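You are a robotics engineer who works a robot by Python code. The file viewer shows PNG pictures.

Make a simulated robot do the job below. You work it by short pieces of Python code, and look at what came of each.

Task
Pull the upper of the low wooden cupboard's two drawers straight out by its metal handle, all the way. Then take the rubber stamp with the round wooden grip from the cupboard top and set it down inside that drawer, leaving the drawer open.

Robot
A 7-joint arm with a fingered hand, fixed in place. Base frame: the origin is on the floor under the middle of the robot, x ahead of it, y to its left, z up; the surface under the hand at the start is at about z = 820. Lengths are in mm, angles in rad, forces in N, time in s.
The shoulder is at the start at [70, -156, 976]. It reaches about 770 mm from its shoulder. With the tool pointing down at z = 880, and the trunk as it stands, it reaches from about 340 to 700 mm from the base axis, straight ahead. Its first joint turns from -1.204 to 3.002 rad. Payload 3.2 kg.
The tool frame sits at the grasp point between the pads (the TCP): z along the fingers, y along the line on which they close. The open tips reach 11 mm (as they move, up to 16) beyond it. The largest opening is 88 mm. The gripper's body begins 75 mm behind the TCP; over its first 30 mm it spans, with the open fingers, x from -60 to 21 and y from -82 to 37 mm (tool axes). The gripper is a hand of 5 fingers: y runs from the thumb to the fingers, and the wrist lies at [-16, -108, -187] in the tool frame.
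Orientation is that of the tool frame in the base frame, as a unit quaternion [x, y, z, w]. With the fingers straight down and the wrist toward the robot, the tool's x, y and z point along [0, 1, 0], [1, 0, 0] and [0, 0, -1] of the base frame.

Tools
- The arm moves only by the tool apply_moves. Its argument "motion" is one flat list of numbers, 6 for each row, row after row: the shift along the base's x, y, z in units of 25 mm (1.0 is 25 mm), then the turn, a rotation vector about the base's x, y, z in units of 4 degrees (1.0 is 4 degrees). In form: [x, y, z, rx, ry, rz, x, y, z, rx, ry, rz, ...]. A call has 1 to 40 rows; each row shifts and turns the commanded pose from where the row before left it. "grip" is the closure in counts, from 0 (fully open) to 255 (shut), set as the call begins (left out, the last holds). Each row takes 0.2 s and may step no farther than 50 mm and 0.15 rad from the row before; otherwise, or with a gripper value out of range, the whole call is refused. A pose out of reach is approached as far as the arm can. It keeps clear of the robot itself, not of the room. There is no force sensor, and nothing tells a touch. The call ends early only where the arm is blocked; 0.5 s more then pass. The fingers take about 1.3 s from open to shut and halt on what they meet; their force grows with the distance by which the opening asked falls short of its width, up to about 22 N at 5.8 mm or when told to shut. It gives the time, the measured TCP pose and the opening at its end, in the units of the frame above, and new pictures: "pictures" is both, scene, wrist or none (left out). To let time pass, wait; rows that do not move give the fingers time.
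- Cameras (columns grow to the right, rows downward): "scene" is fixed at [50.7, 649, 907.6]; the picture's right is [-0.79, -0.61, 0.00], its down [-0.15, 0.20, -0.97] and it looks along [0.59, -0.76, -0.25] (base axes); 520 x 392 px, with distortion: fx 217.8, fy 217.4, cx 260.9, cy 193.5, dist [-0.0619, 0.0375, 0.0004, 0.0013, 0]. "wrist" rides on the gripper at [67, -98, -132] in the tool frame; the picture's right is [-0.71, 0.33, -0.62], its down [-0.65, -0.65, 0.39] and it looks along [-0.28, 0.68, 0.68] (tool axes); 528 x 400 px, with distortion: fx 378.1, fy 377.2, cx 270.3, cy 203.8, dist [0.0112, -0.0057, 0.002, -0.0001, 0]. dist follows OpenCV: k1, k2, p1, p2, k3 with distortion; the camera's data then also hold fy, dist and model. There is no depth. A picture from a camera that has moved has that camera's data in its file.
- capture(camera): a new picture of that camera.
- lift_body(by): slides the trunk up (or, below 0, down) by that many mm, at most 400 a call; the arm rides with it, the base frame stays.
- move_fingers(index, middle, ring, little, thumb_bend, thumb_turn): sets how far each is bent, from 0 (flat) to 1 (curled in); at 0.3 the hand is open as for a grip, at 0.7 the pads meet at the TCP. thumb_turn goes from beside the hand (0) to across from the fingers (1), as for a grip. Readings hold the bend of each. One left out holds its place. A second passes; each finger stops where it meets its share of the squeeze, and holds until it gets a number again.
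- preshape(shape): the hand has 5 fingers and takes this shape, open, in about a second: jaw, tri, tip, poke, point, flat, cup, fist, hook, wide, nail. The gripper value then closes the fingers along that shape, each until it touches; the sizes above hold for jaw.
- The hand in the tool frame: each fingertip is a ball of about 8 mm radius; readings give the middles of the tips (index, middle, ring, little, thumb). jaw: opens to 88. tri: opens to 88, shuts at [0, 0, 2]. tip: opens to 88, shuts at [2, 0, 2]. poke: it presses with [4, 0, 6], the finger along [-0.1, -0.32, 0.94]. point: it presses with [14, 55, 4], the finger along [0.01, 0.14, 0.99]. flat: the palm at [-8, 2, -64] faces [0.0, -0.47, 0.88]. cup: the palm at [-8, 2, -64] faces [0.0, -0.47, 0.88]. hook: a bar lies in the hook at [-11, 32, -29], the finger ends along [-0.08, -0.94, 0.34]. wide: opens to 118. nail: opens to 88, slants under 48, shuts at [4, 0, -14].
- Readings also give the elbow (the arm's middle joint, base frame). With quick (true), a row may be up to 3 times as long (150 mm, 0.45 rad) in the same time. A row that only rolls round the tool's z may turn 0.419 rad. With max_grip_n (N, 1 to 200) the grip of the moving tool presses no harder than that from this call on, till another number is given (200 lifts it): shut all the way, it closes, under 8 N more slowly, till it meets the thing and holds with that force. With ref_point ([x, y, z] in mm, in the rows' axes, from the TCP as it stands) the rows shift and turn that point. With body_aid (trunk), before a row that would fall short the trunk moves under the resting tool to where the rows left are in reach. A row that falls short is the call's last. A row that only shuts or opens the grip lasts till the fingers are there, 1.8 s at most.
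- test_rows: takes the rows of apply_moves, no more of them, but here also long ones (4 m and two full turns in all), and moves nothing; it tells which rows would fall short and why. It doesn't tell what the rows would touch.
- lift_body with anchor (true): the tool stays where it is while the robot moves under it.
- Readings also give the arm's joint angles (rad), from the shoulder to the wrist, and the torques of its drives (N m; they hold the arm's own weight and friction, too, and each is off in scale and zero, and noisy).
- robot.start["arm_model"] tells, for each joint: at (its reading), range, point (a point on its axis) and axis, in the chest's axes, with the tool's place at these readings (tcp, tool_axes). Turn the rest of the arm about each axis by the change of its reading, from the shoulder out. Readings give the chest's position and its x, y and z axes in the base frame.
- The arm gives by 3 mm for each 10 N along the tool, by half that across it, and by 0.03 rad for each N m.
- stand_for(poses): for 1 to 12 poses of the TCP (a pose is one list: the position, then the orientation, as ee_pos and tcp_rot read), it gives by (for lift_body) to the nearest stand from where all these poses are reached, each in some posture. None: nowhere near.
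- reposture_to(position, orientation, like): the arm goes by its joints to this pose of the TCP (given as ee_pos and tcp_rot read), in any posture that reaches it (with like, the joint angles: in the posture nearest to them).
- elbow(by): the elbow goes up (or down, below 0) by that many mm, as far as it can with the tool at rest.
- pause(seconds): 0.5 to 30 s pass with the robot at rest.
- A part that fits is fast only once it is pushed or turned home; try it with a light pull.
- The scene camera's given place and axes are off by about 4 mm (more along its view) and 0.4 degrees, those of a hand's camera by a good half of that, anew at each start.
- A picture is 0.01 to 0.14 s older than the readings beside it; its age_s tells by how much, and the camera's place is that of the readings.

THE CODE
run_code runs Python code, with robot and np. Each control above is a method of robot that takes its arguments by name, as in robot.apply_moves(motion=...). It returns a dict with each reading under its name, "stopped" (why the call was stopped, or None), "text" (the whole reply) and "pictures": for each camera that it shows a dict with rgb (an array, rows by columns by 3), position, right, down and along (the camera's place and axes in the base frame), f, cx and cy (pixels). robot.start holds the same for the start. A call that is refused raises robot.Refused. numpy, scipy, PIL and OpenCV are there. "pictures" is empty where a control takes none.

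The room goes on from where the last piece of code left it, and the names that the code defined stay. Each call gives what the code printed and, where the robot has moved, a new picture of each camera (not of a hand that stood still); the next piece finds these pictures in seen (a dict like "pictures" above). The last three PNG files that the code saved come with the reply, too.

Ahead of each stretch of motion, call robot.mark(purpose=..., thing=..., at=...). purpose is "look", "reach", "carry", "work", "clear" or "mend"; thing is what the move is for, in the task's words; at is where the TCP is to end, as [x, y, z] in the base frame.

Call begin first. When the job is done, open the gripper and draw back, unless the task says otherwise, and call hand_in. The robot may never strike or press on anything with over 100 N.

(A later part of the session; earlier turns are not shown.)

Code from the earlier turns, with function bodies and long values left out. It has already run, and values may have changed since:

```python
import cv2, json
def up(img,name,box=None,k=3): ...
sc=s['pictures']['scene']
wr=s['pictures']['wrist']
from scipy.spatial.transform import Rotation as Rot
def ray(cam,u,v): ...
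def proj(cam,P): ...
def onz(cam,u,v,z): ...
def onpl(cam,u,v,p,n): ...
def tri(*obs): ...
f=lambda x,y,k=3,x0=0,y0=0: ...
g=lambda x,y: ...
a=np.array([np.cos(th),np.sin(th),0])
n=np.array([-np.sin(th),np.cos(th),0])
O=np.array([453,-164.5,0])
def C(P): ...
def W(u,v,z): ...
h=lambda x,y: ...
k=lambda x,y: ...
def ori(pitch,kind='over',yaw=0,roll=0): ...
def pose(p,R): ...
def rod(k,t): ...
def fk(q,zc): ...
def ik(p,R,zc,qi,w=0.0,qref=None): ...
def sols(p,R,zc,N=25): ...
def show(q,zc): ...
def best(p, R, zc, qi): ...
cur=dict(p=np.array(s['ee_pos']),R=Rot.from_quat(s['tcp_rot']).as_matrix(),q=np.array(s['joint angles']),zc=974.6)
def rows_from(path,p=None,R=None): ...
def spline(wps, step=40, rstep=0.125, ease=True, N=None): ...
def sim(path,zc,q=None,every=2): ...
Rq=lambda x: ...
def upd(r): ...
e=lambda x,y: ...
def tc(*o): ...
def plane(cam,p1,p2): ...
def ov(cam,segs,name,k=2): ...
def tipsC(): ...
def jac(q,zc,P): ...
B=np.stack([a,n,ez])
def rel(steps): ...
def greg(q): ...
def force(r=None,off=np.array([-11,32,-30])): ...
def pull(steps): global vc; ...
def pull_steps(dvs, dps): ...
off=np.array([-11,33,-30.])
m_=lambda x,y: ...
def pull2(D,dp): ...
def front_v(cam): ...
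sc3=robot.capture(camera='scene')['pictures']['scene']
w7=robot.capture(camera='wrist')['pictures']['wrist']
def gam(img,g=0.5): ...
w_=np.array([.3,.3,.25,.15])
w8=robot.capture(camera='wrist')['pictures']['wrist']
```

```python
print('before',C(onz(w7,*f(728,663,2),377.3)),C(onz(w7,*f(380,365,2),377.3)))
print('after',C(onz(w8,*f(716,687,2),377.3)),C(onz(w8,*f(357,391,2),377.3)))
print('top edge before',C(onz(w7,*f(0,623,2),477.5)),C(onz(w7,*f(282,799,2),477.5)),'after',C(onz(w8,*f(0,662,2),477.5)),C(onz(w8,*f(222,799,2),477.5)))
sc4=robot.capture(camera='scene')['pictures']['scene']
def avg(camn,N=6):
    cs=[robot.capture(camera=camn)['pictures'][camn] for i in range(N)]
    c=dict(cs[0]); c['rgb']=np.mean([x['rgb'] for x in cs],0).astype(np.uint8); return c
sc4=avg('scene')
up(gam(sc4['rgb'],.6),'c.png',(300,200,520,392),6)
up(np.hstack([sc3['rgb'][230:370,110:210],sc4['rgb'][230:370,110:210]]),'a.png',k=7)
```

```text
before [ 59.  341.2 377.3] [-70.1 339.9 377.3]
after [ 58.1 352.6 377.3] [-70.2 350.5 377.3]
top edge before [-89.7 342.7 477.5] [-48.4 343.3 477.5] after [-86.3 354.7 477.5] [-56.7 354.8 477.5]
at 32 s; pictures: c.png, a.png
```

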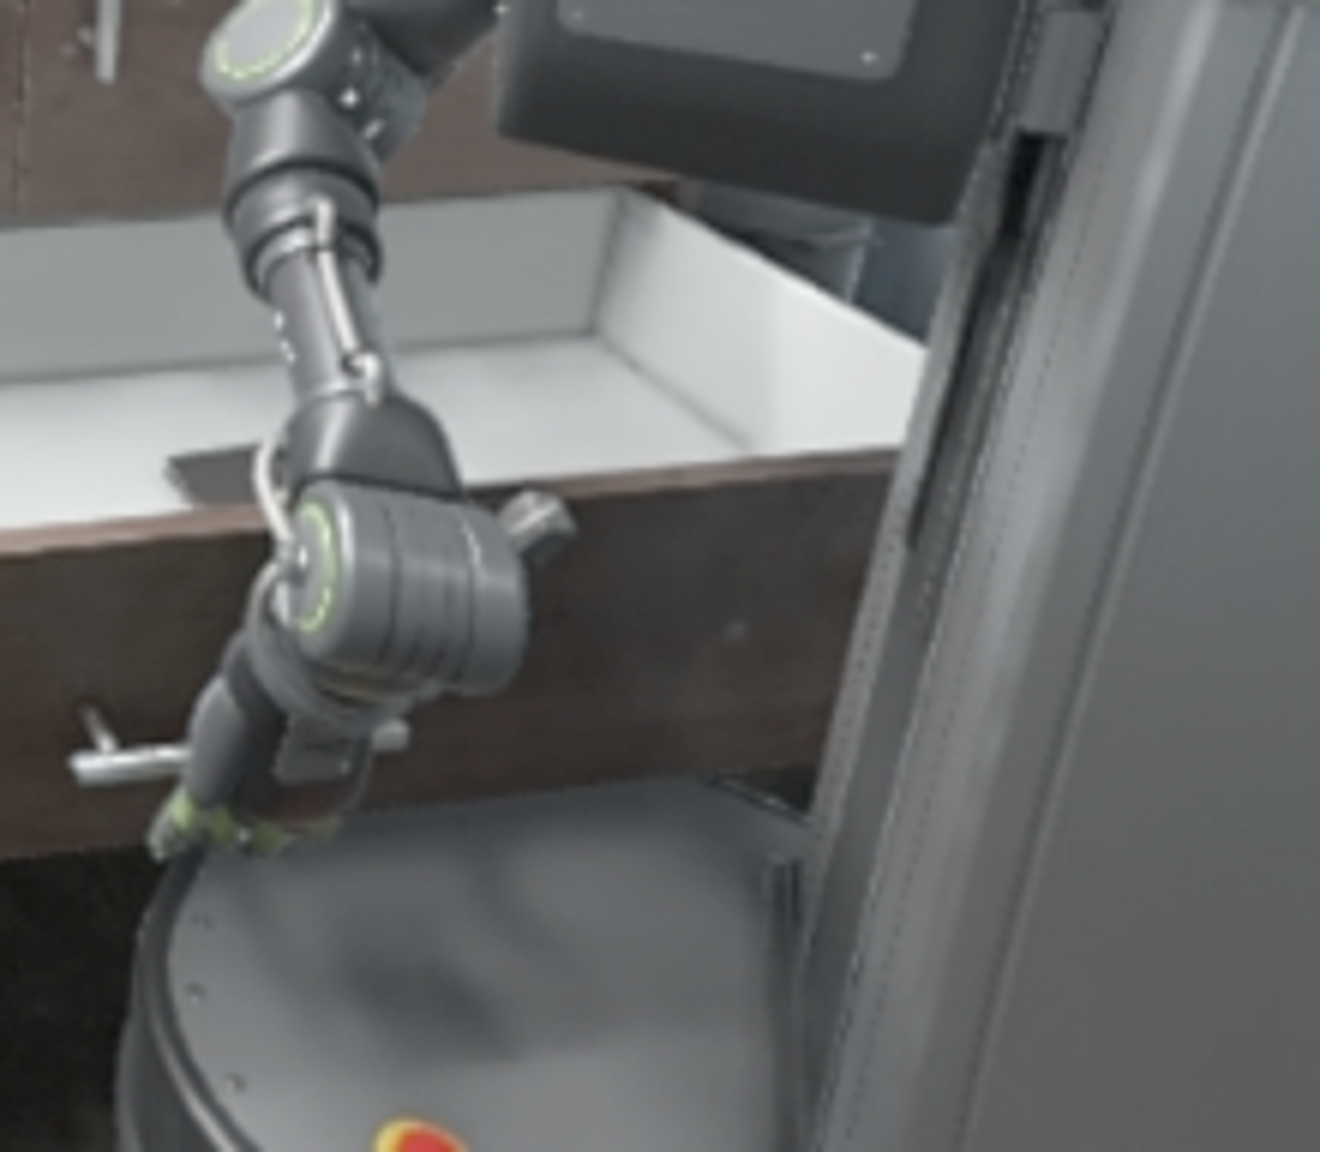

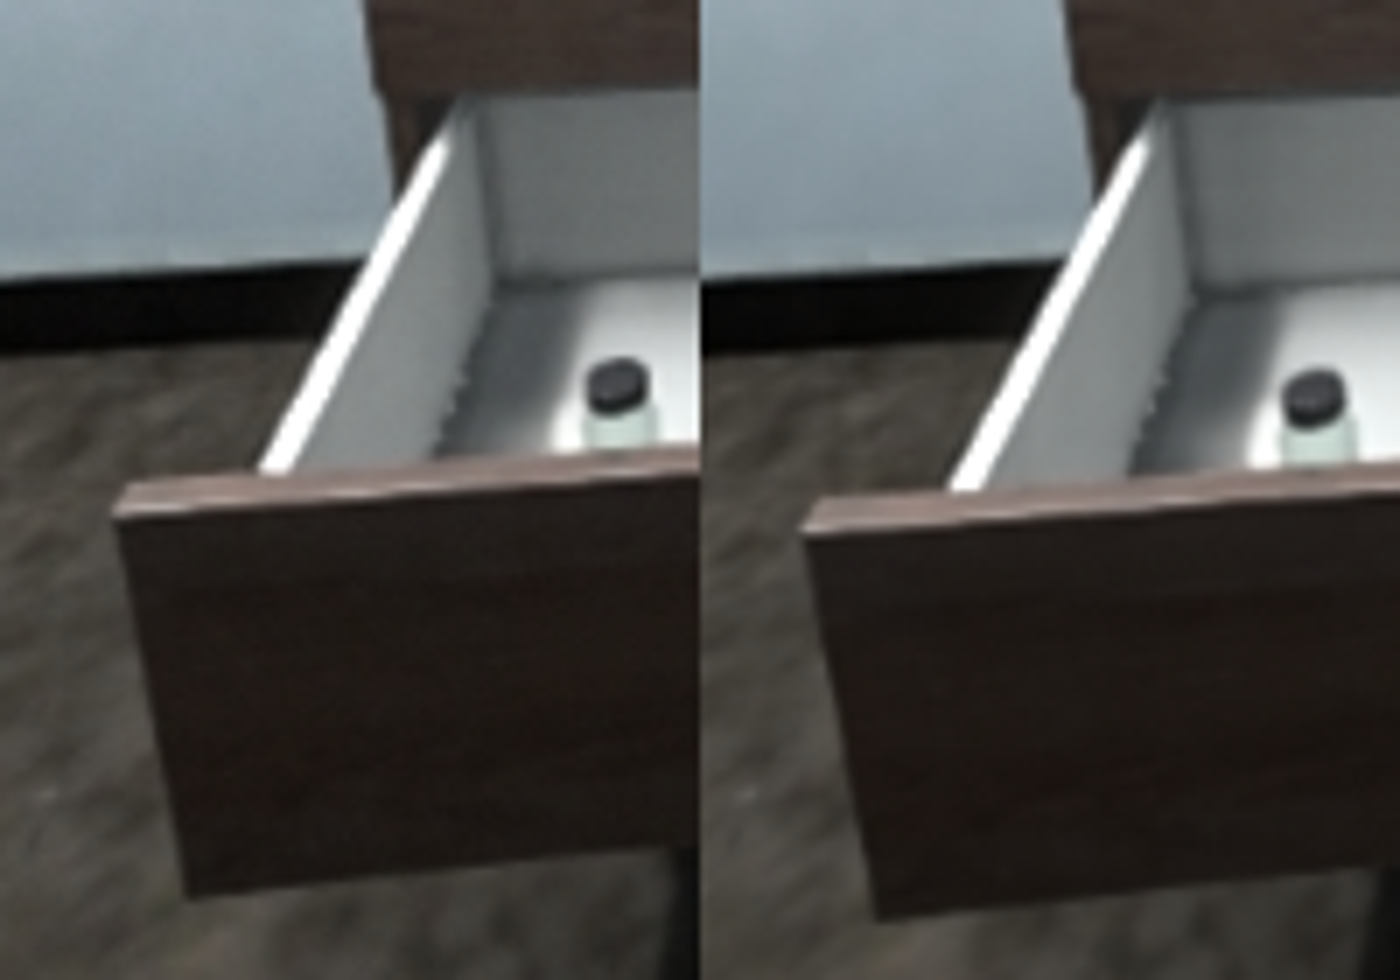

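```python
cmd=dict(p=W(-19.7,367.2,398.2),R=ori(24.5,'under'))
print('rot cmd vs measured',np.degrees(B@Rot.from_matrix(cur['R']@cmd['R'].T).as_rotvec()))
def hook_pose(u,vb,pitch,yaw,by,bz):
    # TCP pose that has the bar (at vb) at (by,bz) in the tool, the middle finger at u
    R=ori(pitch,'under',yaw); return W(u,vb,377.3)-R@np.array([-11,by,bz]),R
VB=391.0
for pitch in(11,13,15,17):
  for yaw in(2.5,):
    path=[hook_pose(-9,VB,23,0,32,-24),hook_pose(-10,VB,21,.5,32,-32),hook_pose(-19,VB,19,1.5,31,-33),hook_pose(-29,VB,(19+pitch)/2,yaw,32,-33),hook_pose(-33,VB,pitch,yaw,34,-32)]
    path+=[hook_pose(-33,VB+d,pitch,yaw,36,-29) for d in(0,5,10,15,20,25,30,35,40)]
    print(pitch,yaw,robot.test_rows(motion=rows_from(path,cmd['p'],cmd['R']))['text'].split('\n')[0][:170])
```

```text
rot cmd vs measured [-2.1  0.5 -0.3]
11 2.5 would fall short: row 4, 5, 6, 7, 8, 9, 10, 11, 12, 13, 14 (row 4: the arm would meet the robot's body; short by 8.0 mm and 0.052 rad; no clear posture reaches the last p
13 2.5 would fall short: row 4, 5, 7, 8, 9, 10, 11, 12, 13, 14 (row 4: the arm would meet the robot's body; short by 7.0 mm and 0.035 rad; no clear posture reaches the last pose
15 2.5 would fall short: row 5, 6, 7, 8, 9, 10, 11, 12, 13, 14 (row 5: the arm would meet the robot's body; short by 5.0 mm and 0.035 rad; no clear posture reaches the last pose
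17 2.5 would fall short: row 7, 8, 9, 10, 11, 12, 13, 14 (row 7: the arm would meet the robot's body; short by 5.0 mm and 0.0 rad; no clear posture reaches the last pose from he
at 32 s; pictures: scene, wrist
```

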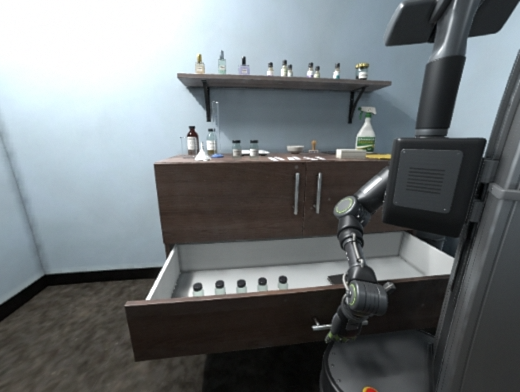

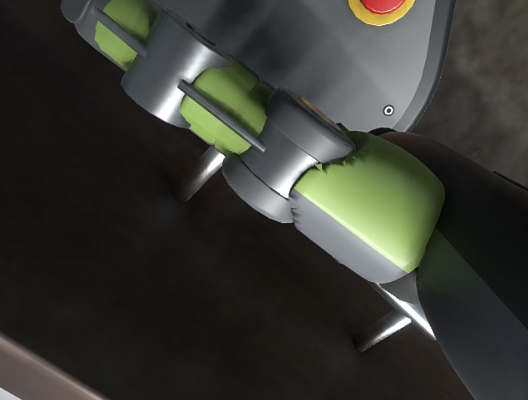

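```python
for u in(-33,-9,12):
  for yaw in(-5,0,5,10):
    out=[]
    for pitch in(14,17,20,23,26):
        p_,R_=hook_pose(u,VB+20,pitch,yaw,36,-29)
        t=robot.test_rows(motion=rows_from([(p_,R_)],cmd['p'],cmd['R']))['text'].startswith('every')
        out.append((int(t),robot.stand_for(poses=[pose(p_,R_)])['by']))
    print(u,yaw,out)
```

```text
-33 -5 [(0, None), (0, None), (0, -200.0), (1, 0.0), (1, 0.0)]
-33 0 [(0, None), (0, None), (0, -100.0), (1, 0.0), (1, 0.0)]
-33 5 [(0, None), (0, None), (0, None), (1, 0.0), (1, 0.0)]
-33 10 [(0, None), (0, None), (1, None), (1, 0.0), (1, 0.0)]
-9 -5 [(0, None), (0, None), (0, None), (0, -100.0), (1, 0.0)]
-9 0 [(0, None), (0, None), (0, None), (1, -100.0), (1, 0.0)]
-9 5 [(0, None), (0, None), (0, -100.0), (1, -100.0), (1, 0.0)]
-9 10 [(0, None), (0, None), (0, -100.0), (1, 0.0), (1, 0.0)]
12 -5 [(0, None), (0, None), (0, None), (0, -100.0), (0, -100.0)]
12 0 [(0, None), (0, None), (0, None), (0, -100.0), (0, 0.0)]
12 5 [(0, None), (0, None), (0, None), (0, -100.0), (1, 0.0)]
12 10 [(0, None), (0, None), (0, -200.0), (0, -100.0), (1, 0.0)]
at 32 s; pictures: scene, wrist
```

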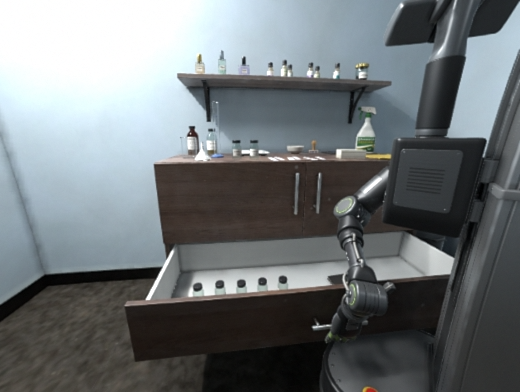

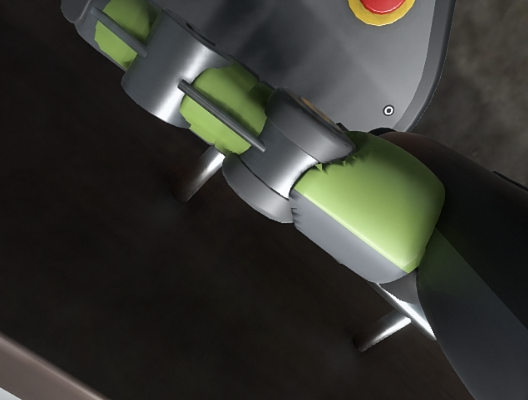

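```python
steps=[(0,-7,-.5),(0,-8,-.5),(0,-3,1),(0,2,3),(0,5,2),(0,5,0),(0,5,0),(0,3,0)]
t=robot.test_rows(motion=rel(steps))['text'].split('\n')[0]; print(t)
if t.startswith('every'):
    robot.mark(purpose='work',thing="upper drawer, by its metal handle",at=[float(x) for x in W(-19,365,400)])
    pull(steps)
    w9=robot.capture(camera='wrist')['pictures']['wrist']; up(gam(w9['rgb']),'b.png',k=2)
```

```text
every row is in reach
cmd 369.265841474885 tcp [-18.2 369.6 402.5] lag -0.3 F [-0.1  0.6 -1.2] tips [[31.4, -17.6], [35.0, -12.3], [28.6, -15.6]] None [0.831, -0.264, 1.011, 1.532, -2.414, -1.791, -0.241]
at 34 s; pictures: scene, wrist, b.png
```

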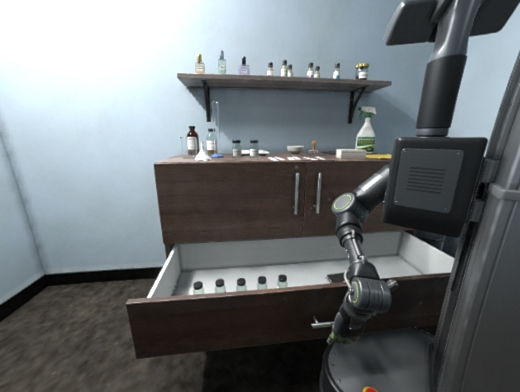

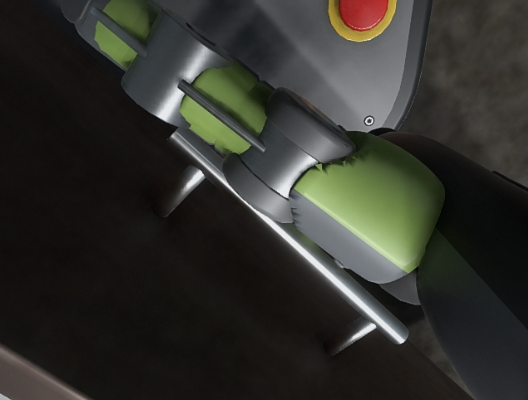

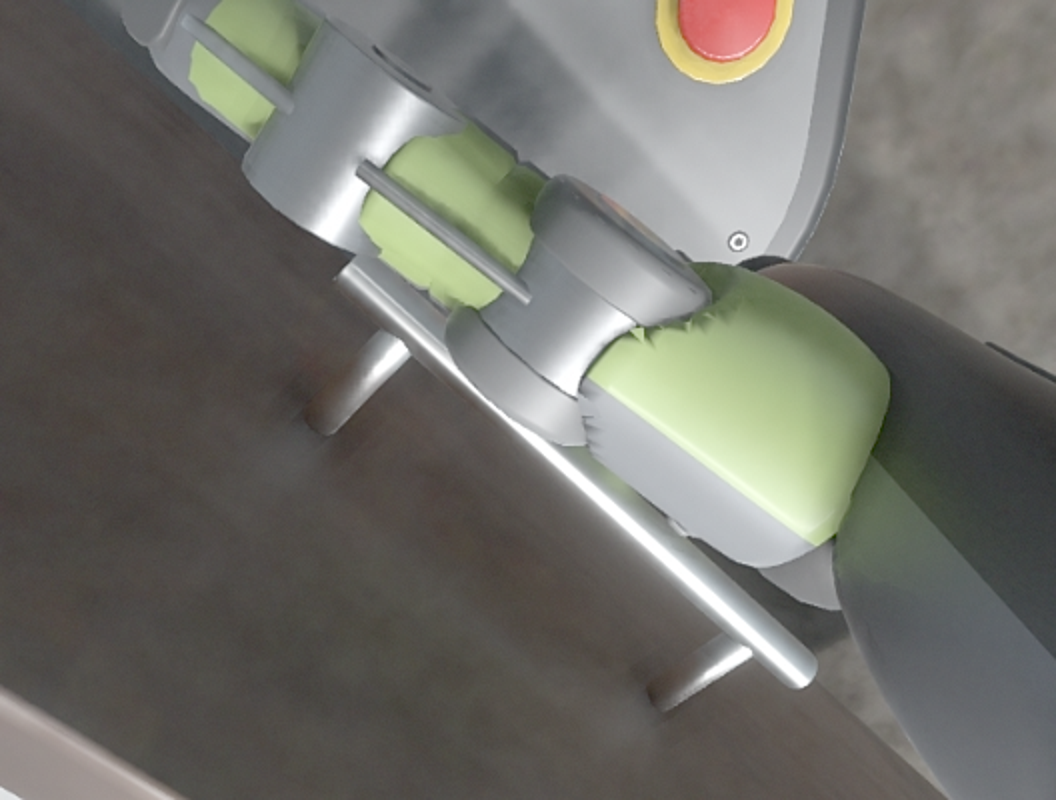

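```python
print('feet',C(onz(w9,*f(657,697,2),377.3)),C(onz(w9,*f(318,420,2),377.3)))
print('bar ends',C(onz(w9,*f(806,677,2),377.3)),C(onz(w9,*f(347,266,2),377.3)))
print('top edge',C(onz(w9,*f(0,688,2),477.5)),C(onz(w9,*f(188,799,2),477.5)))
print(tipsC())
cmd=dict(p=W(-19.7,369.2,403.2),R=ori(24.5,'under'))
VB=380.0
def jaw_pose(u,vb,pitch,bz,by=0,yaw=1):
    R=ori(pitch,'under',yaw); return W(u,vb,377.3)-R@np.array([0,by,bz]),R
for pitch in(30,35,40):
    path=[jaw_pose(-14,VB,pitch,48),jaw_pose(-14,VB,pitch,20),jaw_pose(-14,VB,pitch,-9)]+[jaw_pose(-14,VB+d,pitch,-9) for d in(10,20,30,40,50,60)]+[jaw_pose(-14,VB+30,pitch,30)]
    print(pitch,robot.test_rows(motion=rows_from(path,cmd['p'],cmd['R']))['text'].split('\n')[0][:170])
```

```text
feet [ 58.8 342.7 377.3] [-71.2 341.7 377.3]
bar ends [ 81.5 380.5 377.3] [-91.5 378.8 377.3]
top edge [-85.  343.7 477.5] [-55.9 344.4 477.5]
[[ -27.7  398.4  381.1]
 [  -7.9  395.1  375.5]
 [  12.3  395.6  382.6]
 [  35.6  420.2  361.3]
 [-114.1  421.5  455.1]]
30 would fall short: row 1, 2, 4, 5, 6, 7, 8, 9, 10 (row 1: the arm would meet the robot's body; short by 53.0 mm and 0.105 rad; the last pose is in reach with the trunk mov
35 would fall short: row 1, 7, 8, 9, 10 (row 1: the arm would meet the robot's body; short by 34.0 mm and 0.122 rad; the last pose is in reach with the trunk moved by -400.0
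40 would fall short: row 8, 9, 10 (row 8: the arm would meet the robot's body; short by 4.0 mm and 0.0 rad; the last pose is in reach with the trunk moved by -50.0 mm; with
at 34 s; pictures: scene, wrist
```

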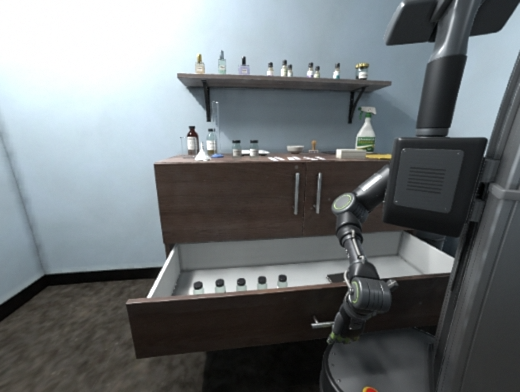

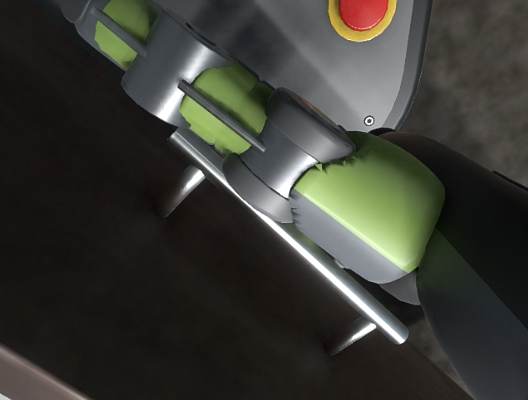

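```python
VB=379.7; PJ=43
def go(path,**kw):
    m=rows_from(path,cmd['p'],cmd['R'])
    t=robot.test_rows(motion=m)['text'].split('\n')[0]
    if not t.startswith('every'): print('NOT RUN',t); return None
    r=upd(robot.apply_moves(motion=m,**kw)); cmd.update(p=path[-1][0],R=path[-1][1]); return r
pre=jaw_pose(-14,VB,PJ,34)
path=spline([(cmd['p'],cmd['R']),pre],step=12,rstep=0.09)
full=path+[jaw_pose(-14,VB,PJ,b) for b in(20,5,-8)]+[jaw_pose(-14,VB+d,PJ,-8) for d in(10,20,30,40,50)]
print(len(path),robot.test_rows(motion=rows_from(full,cmd['p'],cmd['R']))['text'].split('\n')[0][:170])
robot.mark(purpose='mend',thing="upper drawer's metal handle",at=[float(x) for x in jaw_pose(-14,VB,PJ,-8)[0]])
r=go(path)
if r:
    r=upd(robot.preshape(shape='jaw')); print(tipsC())
    w10=robot.capture(camera='wrist')['pictures']['wrist']
    ov(dict(w10,rgb=gam(w10['rgb'])),[(W(-91,VB-.8,377.3),W(81,VB+.8,377.3)),(W(-70,VB,377.3),W(-70,341,377.3)),(W(60,VB,377.3),W(60,342,377.3))],'a.png')
```

```text
6 every row is in reach
t 35.7 stopped None tcpC [-12.7 406.8 399.7] elbowC [-98.7 196.3 681.3] zc 846.7 w 101.0 
 q [0.869, -0.145, 1.11, 1.684, -2.363, -1.56, -0.297] 
 tau [5.65, -3.89, 4.74, 4.38, 0.12, -0.04, -0.04] 
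 bend [0.65, 0.54, 0.6, 0.1, 0.3, 0.0] tips [[9.3, 31.4, -17.6], [-10.6, 35.0, -12.3], [-30.7, 28.6, -15.6], [-54.1, 57.7, -29.1], [95.9, -26.2, -69.1]]
t 36.6 stopped None tcpC [-13.2 406.3 399.6] elbowC [-98.7 196.3 681.3] zc 846.7 w 84.3 
 q [0.871, -0.145, 1.11, 1.686, -2.361, -1.562, -0.297] 
 tau [5.61, -3.71, 4.64, 4.13, 0.05, -0.25, 0.01] 
 bend [0.31, 0.33, 0.31, 0.25, 0.28, 0.91] tips [[8.8, 49.0, -1.3], [-10.1, 49.4, 2.7], [-27.9, 51.8, -1.5], [-47.8, 48.8, -22.1], [9.6, -54.7, 1.6]]
[[-22.9 440.3 364.5]
 [ -3.9 438.1 361.4]
 [ 13.8 443.2 362.5]
 [ 33.4 456.8 378.6]
 [-21.7 367.8 438.7]]
at 37 s; pictures: scene, wrist, a.png
```

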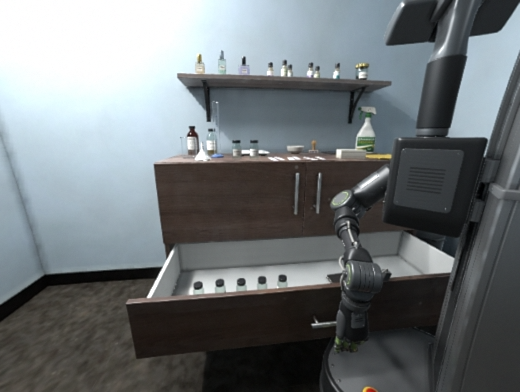

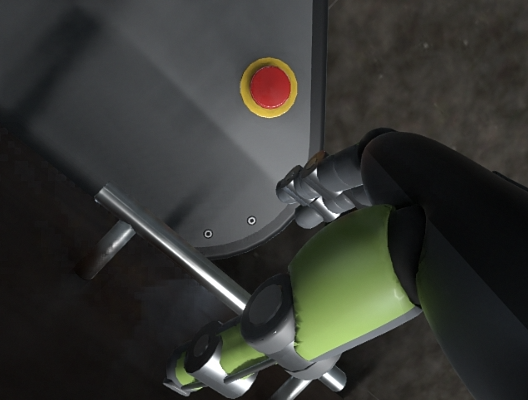

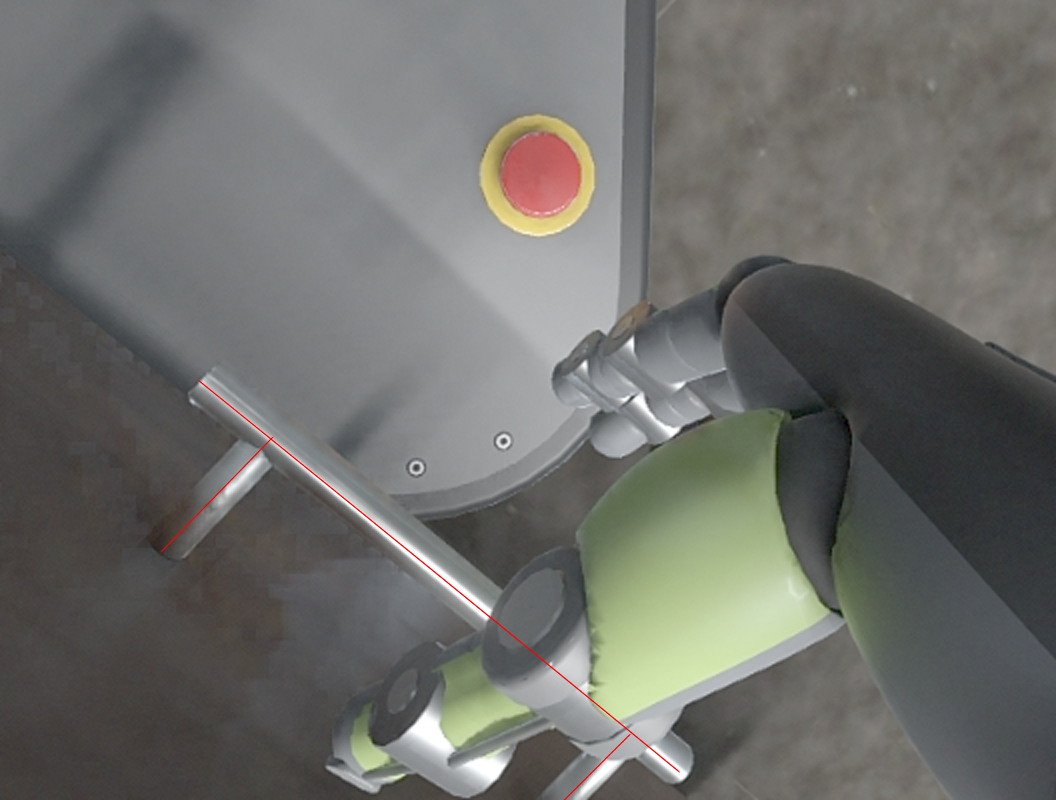

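```python
path=[jaw_pose(-14,VB,PJ,b) for b in(33,31,28,24,18,10,2,-4,-7)]
r=go(path,grip=165,pictures='wrist'); print(tipsC(),force(off=np.zeros(3)))
w11=r['pictures']['wrist']; up(gam(w11['rgb']),'a.png',k=2)
F=force(off=np.zeros(3))
if np.linalg.norm(F)<6:
    r=upd(robot.apply_moves(motion=[0]*6,grip=255)); print(tipsC(),force(off=np.zeros(3)))
    w12=robot.capture(camera='wrist')['pictures']['wrist']; up(gam(w12['rgb']),'b.png',k=2)
```

```text
t 40.3 stopped None tcpC [-12.8 376.1 372.9] elbowC [-110.6  176.5  676.4] zc 846.6 w 30.8 
 q [0.878, -0.066, 1.079, 1.662, -2.393, -1.471, -0.342] 
 tau [5.76, -3.48, 4.16, 3.94, -0.03, -0.11, 0.0] 
 bend [0.56, 0.56, 0.55, 0.56, 0.55, 1.0] tips [[8.3, 23.0, 3.4], [-9.6, 23.6, 3.4], [-26.8, 23.7, 0.5], [-43.6, 24.3, -11.9], [-0.5, -24.0, 3.0]]
[[-21.4 389.  353.7]
 [ -3.6 389.7 353.2]
 [ 13.6 392.3 355.1]
 [ 30.2 402.2 363. ]
 [-11.9 357.6 388.5]] [-0.1  0.7 -1. ]
t 41.8 stopped None tcpC [-11.8 374.4 372.4] elbowC [-108.8  177.2  679.5] zc 846.7 w 2.2 
 q [0.88, -0.063, 1.079, 1.663, -2.393, -1.471, -0.344] 
 tau [4.51, -4.84, 4.77, 5.48, 0.31, 0.88, 0.04] 
 bend [0.71, 0.71, 0.68, 0.68, 0.68, 1.0] tips [[7.6, 6.6, 1.3], [-10.2, 3.7, 2.6], [-28.0, 5.6, 1.8], [-44.8, 11.6, -11.8], [0.0, -9.4, 2.0]]
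[[-19.5 377.7 366.7]
 [ -1.7 375.2 367.9]
 [ 16.1 377.5 367. ]
 [ 32.6 391.9 371.7]
 [-11.6 366.6 378. ]] [-0.1  5.4 -1.2]
at 42 s; pictures: scene, wrist, a.png, b.png
```

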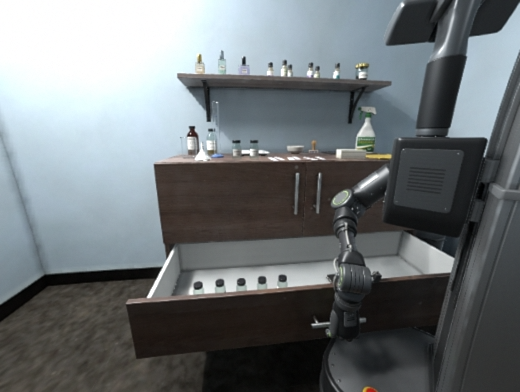

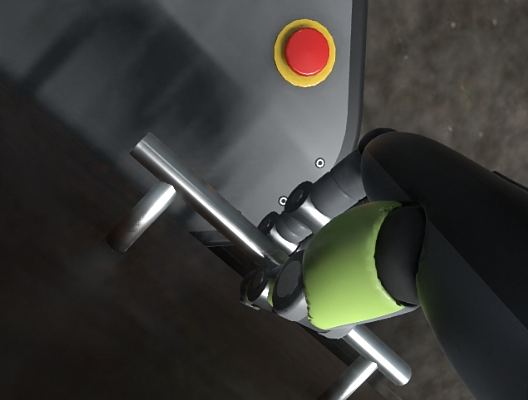

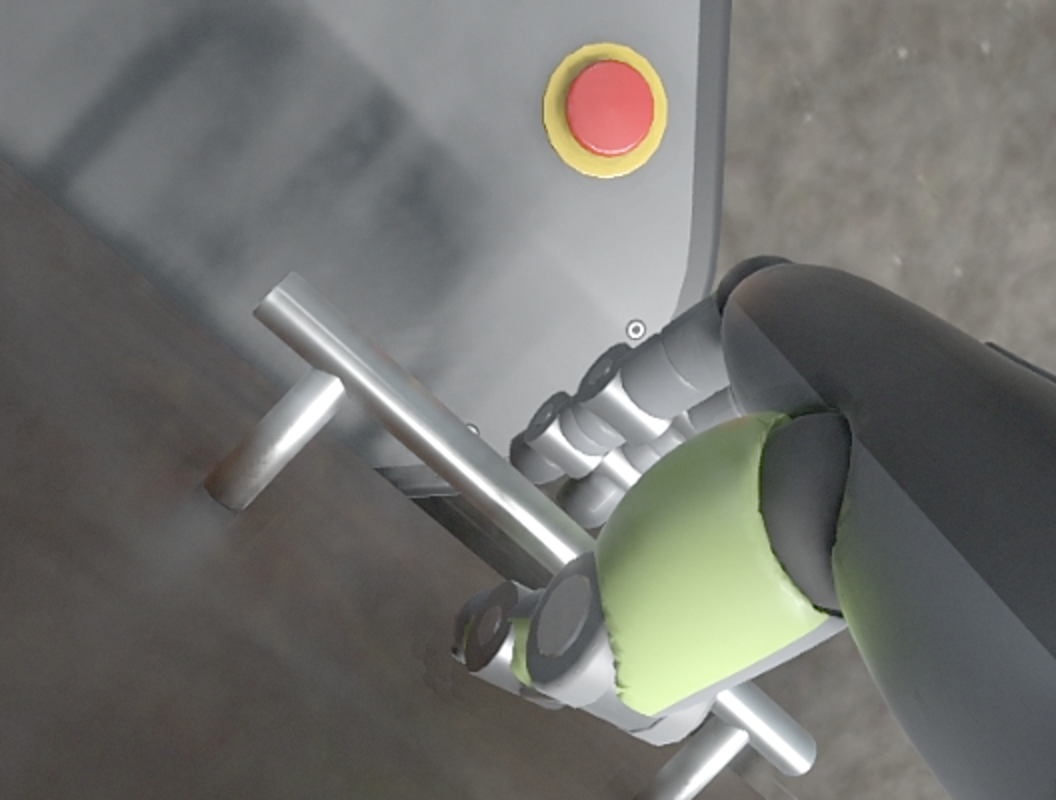

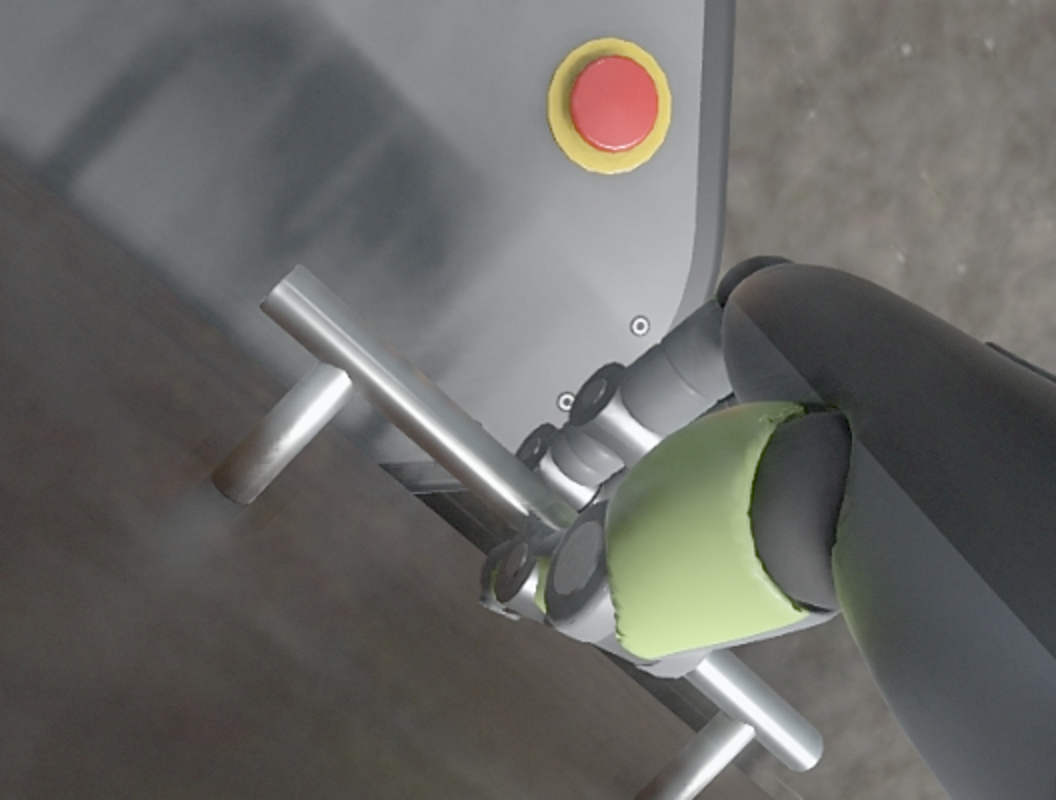

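```python
robot.mark(purpose='work',thing="upper drawer, by its metal handle",at=[float(x) for x in jaw_pose(-14,VB+24,PJ,-7)[0]])
def bar_v(cam,guess):
    ov(dict(cam,rgb=gam(cam['rgb'])),[(W(-91,guess-.8,377.3),W(81,guess+.8,377.3))],'a.png')
path=[jaw_pose(-14,VB+d,PJ,-7) for d in(3,8,13,18,22,24)]
r=go(path,pictures='both'); print(force(off=np.zeros(3)))
w13=r['pictures']['wrist']; up(gam(w13['rgb']),'b.png',k=2)
print('before',C(onz(w12,*f(281,285,2),377.3)),C(onz(w12,*f(812,757,2),377.3)))
```

```text
t 43.3 stopped None tcpC [-12.8 389.1 371. ] elbowC [-104.8  189.4  675.5] zc 844.6 w 0.0 
 q [0.855, -0.124, 1.066, 1.613, -2.386, -1.487, -0.323] 
 tau [-0.2, -11.1, 6.79, 8.16, 0.51, 3.77, 0.23] 
 bend [0.71, 0.72, 0.69, 0.71, 0.68, 1.0] tips [[8.7, 5.4, -0.3], [-9.9, 3.2, 0.6], [-28.1, 5.1, 0.4], [-43.2, 7.9, -13.0], [0.0, -13.6, 2.4]]
[ 2.7 18.7 -4.5]
before [-88.8 380.  377.3] [ 83.1 381.3 377.3]
at 43 s; pictures: scene, wrist, b.png
```

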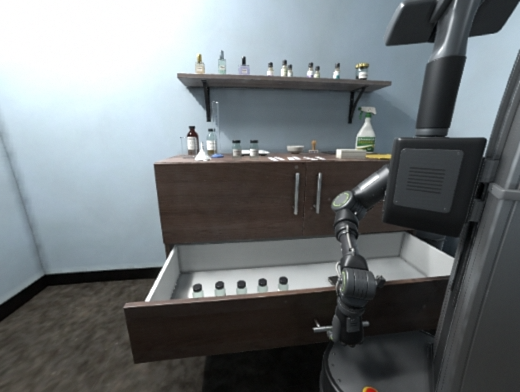

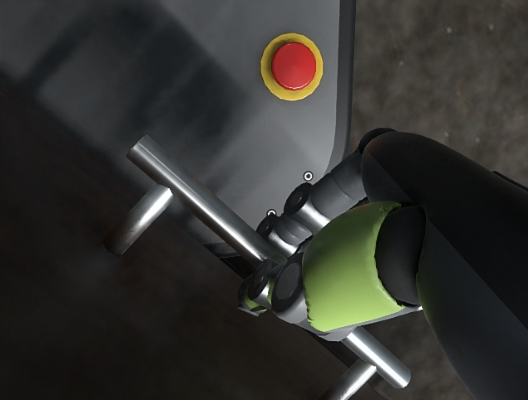

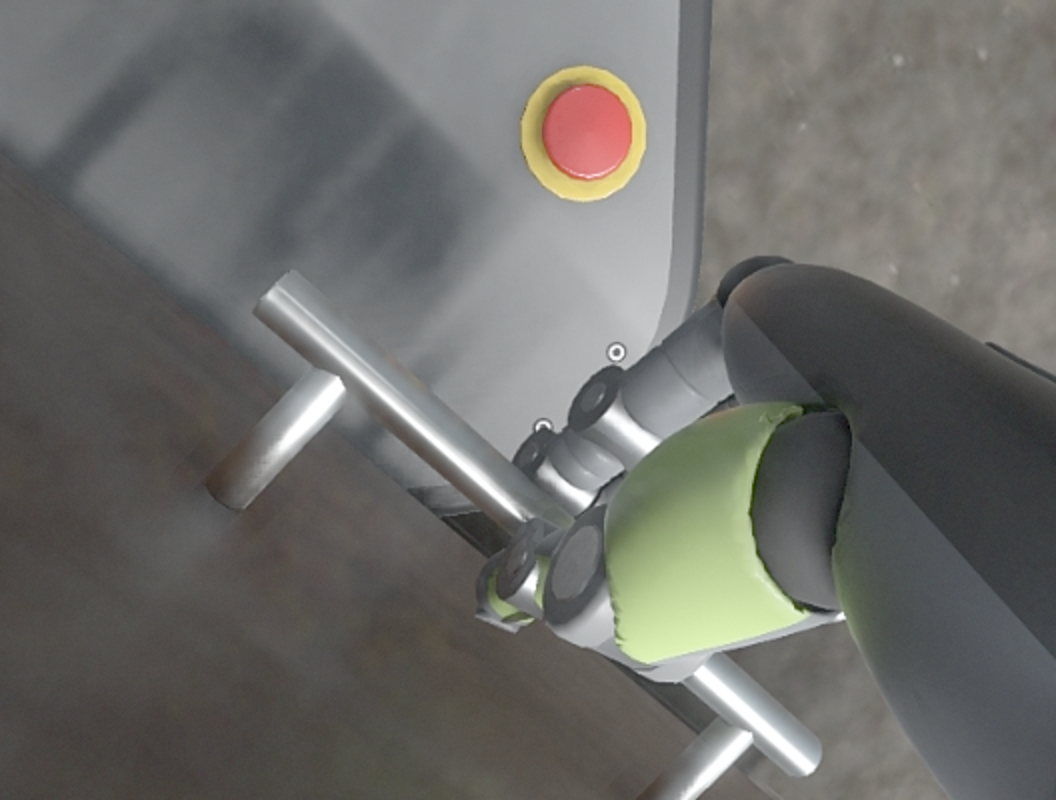

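```python
print('now',C(onz(w13,*f(272,290,2),377.3)),C(onz(w13,*f(810,762,2),377.3)))
sA=avg('scene')
path=[jaw_pose(-14,VB+d,PJ,-7) for d in(27,30,32)]
r=go(path,pictures='both'); print(force(off=np.zeros(3)))
w14=r['pictures']['wrist']; up(gam(w14['rgb']),'b.png',k=2)
sB=avg('scene')
def shift(A,B_,box=(115,290,200,368)):
    g=lambda c:cv2.cvtColor(c['rgb'][box[1]:box[3],box[0]:box[2]],cv2.COLOR_RGB2GRAY).astype(np.float32)
    M=np.eye(2,3,dtype=np.float32)
    cv2.findTransformECC(np.sqrt(g(A)),np.sqrt(g(B_)),M,cv2.MOTION_TRANSLATION,(3,200,1e-6),None,3); return [round(float(x),2) for x in M[:,2]]
print('px shift of the drawer corner: sc3->sc4 (11.5 mm)',shift(sc3,sc4),' sc4->A',shift(sc4,sA),' A->B',shift(sA,sB))
```

```text
now [-90.2 393.3 377.3] [ 81.7 394.6 377.3]
t 44.2 stopped None tcpC [-12.3 394.8 371.5] elbowC [-105.2  196.2  673.2] zc 847.5 w 0.0 
 q [0.829, -0.136, 1.073, 1.592, -2.402, -1.499, -0.328] 
 tau [-2.15, -13.09, 6.9, 9.61, 0.76, 5.2, 0.32] 
 bend [0.71, 0.72, 0.7, 0.71, 0.67, 1.0] tips [[8.5, 4.3, 0.2], [-9.6, 1.9, 0.9], [-26.6, 3.9, 0.7], [-43.2, 7.9, -13.0], [-0.3, -12.1, 3.3]]
[ 3.5 24.6 -7.5]
px shift of the drawer corner: sc3->sc4 (11.5 mm) [-1.4, 2.66]  sc4->A [-0.73, 1.5]  A->B [-0.64, 1.28]
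at 44 s; pictures: scene, wrist, b.png
```

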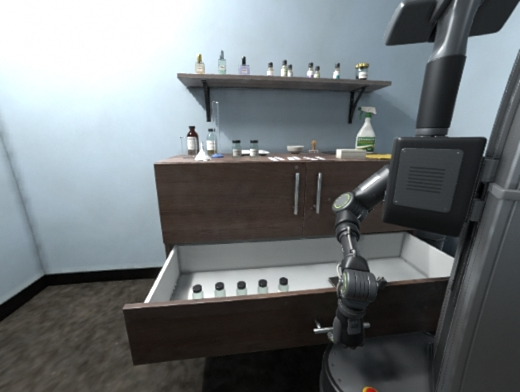

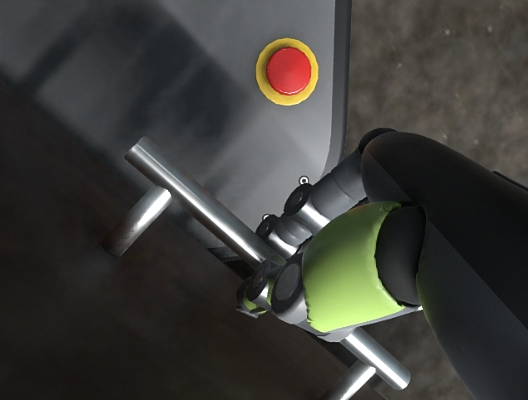

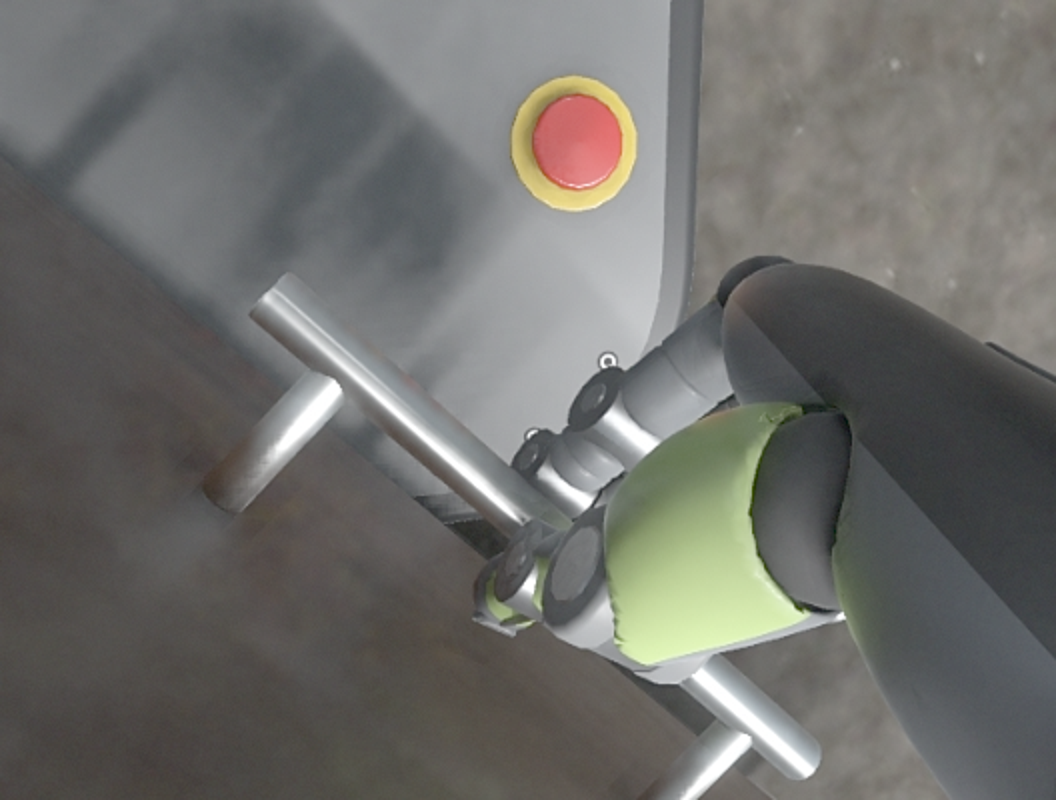

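```python
print('now',C(onz(w14,*f(268,294,2),377.3)),C(onz(w14,*f(808,765,2),377.3)))
print('bolt',tri((w10,*f(503,441,2)),(w14,*f(608,361,2))),tri((w9,*f(738,241,2)),(w14,*f(608,361,2)),(w7,*f(839,172,2))))
print('estop',tri((w14,*f(577,142,2)),(sB,*f(420,1145,6,300,200))))
for z in(220,240,260):
    P=onz(sB,*f(760,858,6,300,200),z);print(z,P,C(P))
up(gam(sB['rgb'],.6),'c.png',(380,230,490,392),7)
```

```text
now [-89.8 397.6 377.3] [ 82.8 398.8 377.3]
bolt (array([109.4,  98.4, 485.9]), [2.6, 2.6]) (array([151.8, 162.1, 229.8]), [0.9, 0.9, 0.1])
estop (array([ 75. , 143.2, 262.7]), [5.7, 5.7])
220 [ -40.  -169.2  220. ] [-355.5  341.6  220. ]
240 [ -37.4 -145.4  240. ] [-337.   356.8  240. ]
260 [ -34.8 -121.6  260. ] [-318.5  371.9  260. ]
at 44 s; pictures: c.png
```

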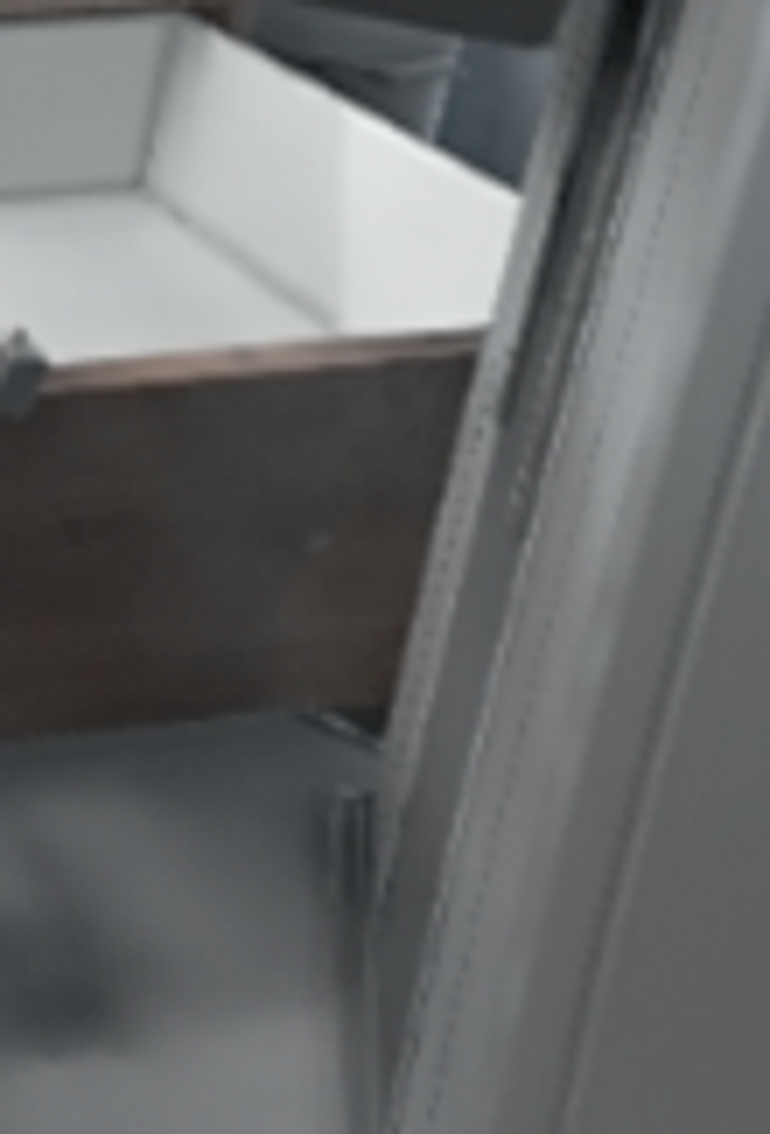

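```python
path=[jaw_pose(-14,VB+d,PJ,-7) for d in(34,36)]
r=go(path,pictures='wrist'); print(force(off=np.zeros(3)))
w15=r['pictures']['wrist']; up(gam(w15['rgb']),'b.png',k=2)
sC=avg('scene'); print('px shift B->C',shift(sB,sC))
```

```text
t 44.7 stopped None tcpC [-12.9 396.9 370.9] elbowC [-103.4  199.5  669. ] zc 847.6 w 0.0 
 q [0.827, -0.143, 1.072, 1.587, -2.402, -1.499, -0.325] 
 tau [-3.62, -13.92, 6.74, 10.24, 1.07, 5.68, 0.39] 
 bend [0.72, 0.72, 0.7, 0.71, 0.67, 1.0] tips [[8.1, 3.9, 0.1], [-9.6, 1.9, 0.9], [-27.5, 2.9, 1.1], [-43.2, 7.9, -13.0], [0.6, -15.3, 3.6]]
[ 2.5 27.1 -8.6]
px shift B->C [-0.0, 0.0]
at 45 s; pictures: scene, wrist, b.png
```

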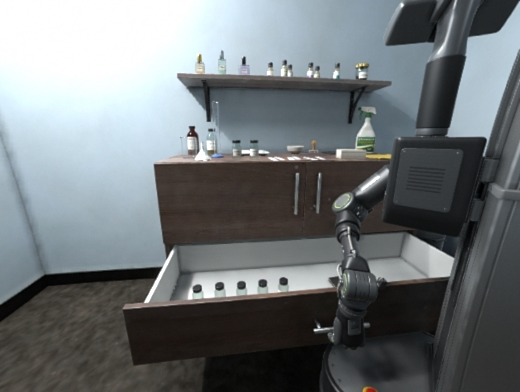

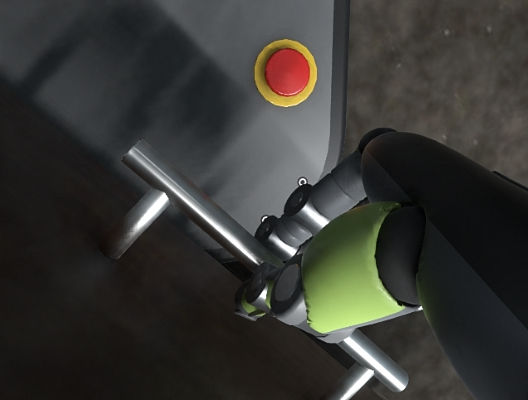

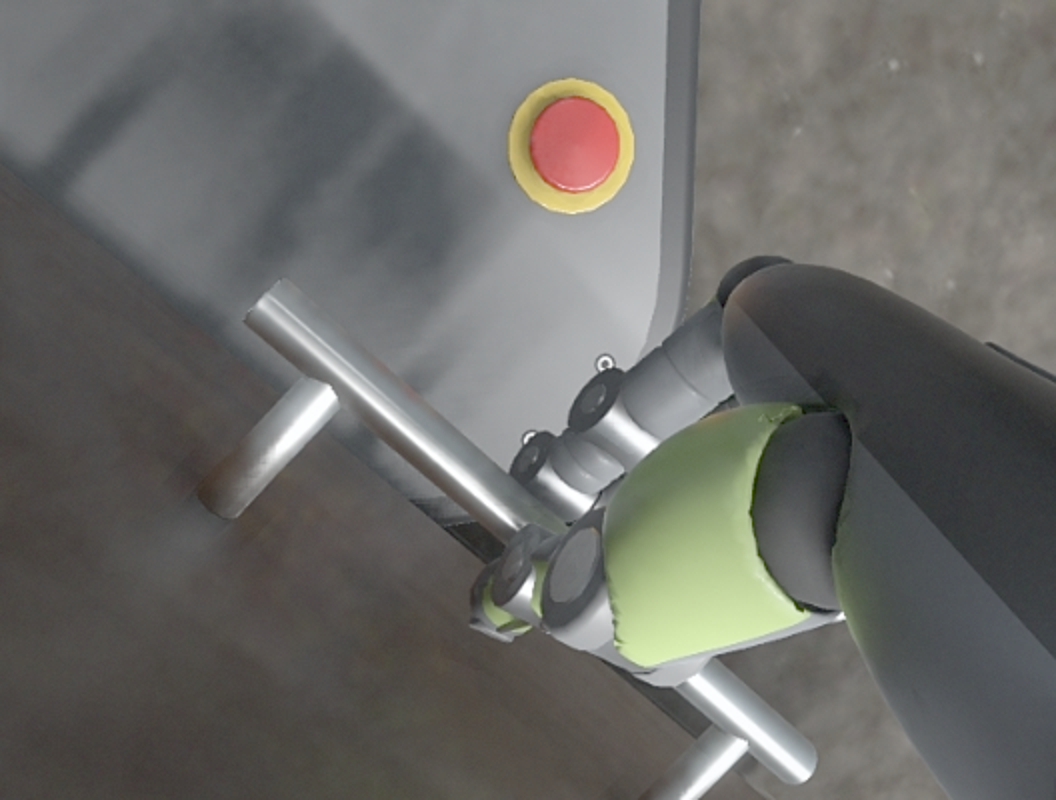

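```python
P=onpl(sc,*f(566,262),O-475*n,n); print('shelf back left bottom',C(P)); zs=P[2]
print('front left bottom',C(onz(sc,*f(533,232),zs)),C(onpl(sc,*f(533,232),P,a)),'top',C(onpl(sc,*f(533,221),P,a)))
print('bracket R bottom',C(onpl(sc,*f(1049,369),O-470*n,n)),'top',C(onpl(sc,*f(1060,275),O-470*n,n)))
for v in(-330,-380,-420):
    print(v,'spray',C(onpl(sc,*g(842,470),O+v*n,n)),C(onpl(sc,*g(870,150),O+v*n,n)),'bowl',C(onpl(sc,*g(296,452),O+v*n,n)),C(onpl(sc,*g(427,452),O+v*n,n)))
print('box',[C(onz(wr,*f(*p),858)) for p in[(490,783),(629,777),(533,1158)]])
sAv=sC
up(sAv['rgb'],'a.png',(280,125,345,165),16)
up(gam(sAv['rgb'],.8),'c.png',(120,220,470,320),4)
up(sc['rgb'],'b.png',(165,40,405,135),6)
```

```text
shelf back left bottom [ 536.6 -475.  1187.3]
front left bottom [ 544.7 -269.7 1187.3] [ 536.6 -234.7 1178.7] top [ 536.6 -239.9 1195.3]
bracket R bottom [-423.1 -470.  1002.9] top [-429.4 -470.  1185.5]
-330 spray [-396.4 -330.   852.1] [-394.5 -330.  1070. ] bowl [   4.4 -330.   864.1] [ -88.1 -330.   864. ]
-380 spray [-424.8 -380.   849.7] [-422.9 -380.  1076.8] bowl [  -7.2 -380.   862.3] [-103.6 -380.   862.2]
-420 spray [-447.6 -420.   847.9] [-445.6 -420.  1082.3] bowl [ -16.5 -420.   860.8] [-116.  -420.   860.8]
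box [array([-189.4,  -75.1,  858. ]), array([-192.7, -129.8,  858. ]), array([-306.3,  -67.1,  858. ])]
at 45 s; pictures: a.png, c.png, b.png
```

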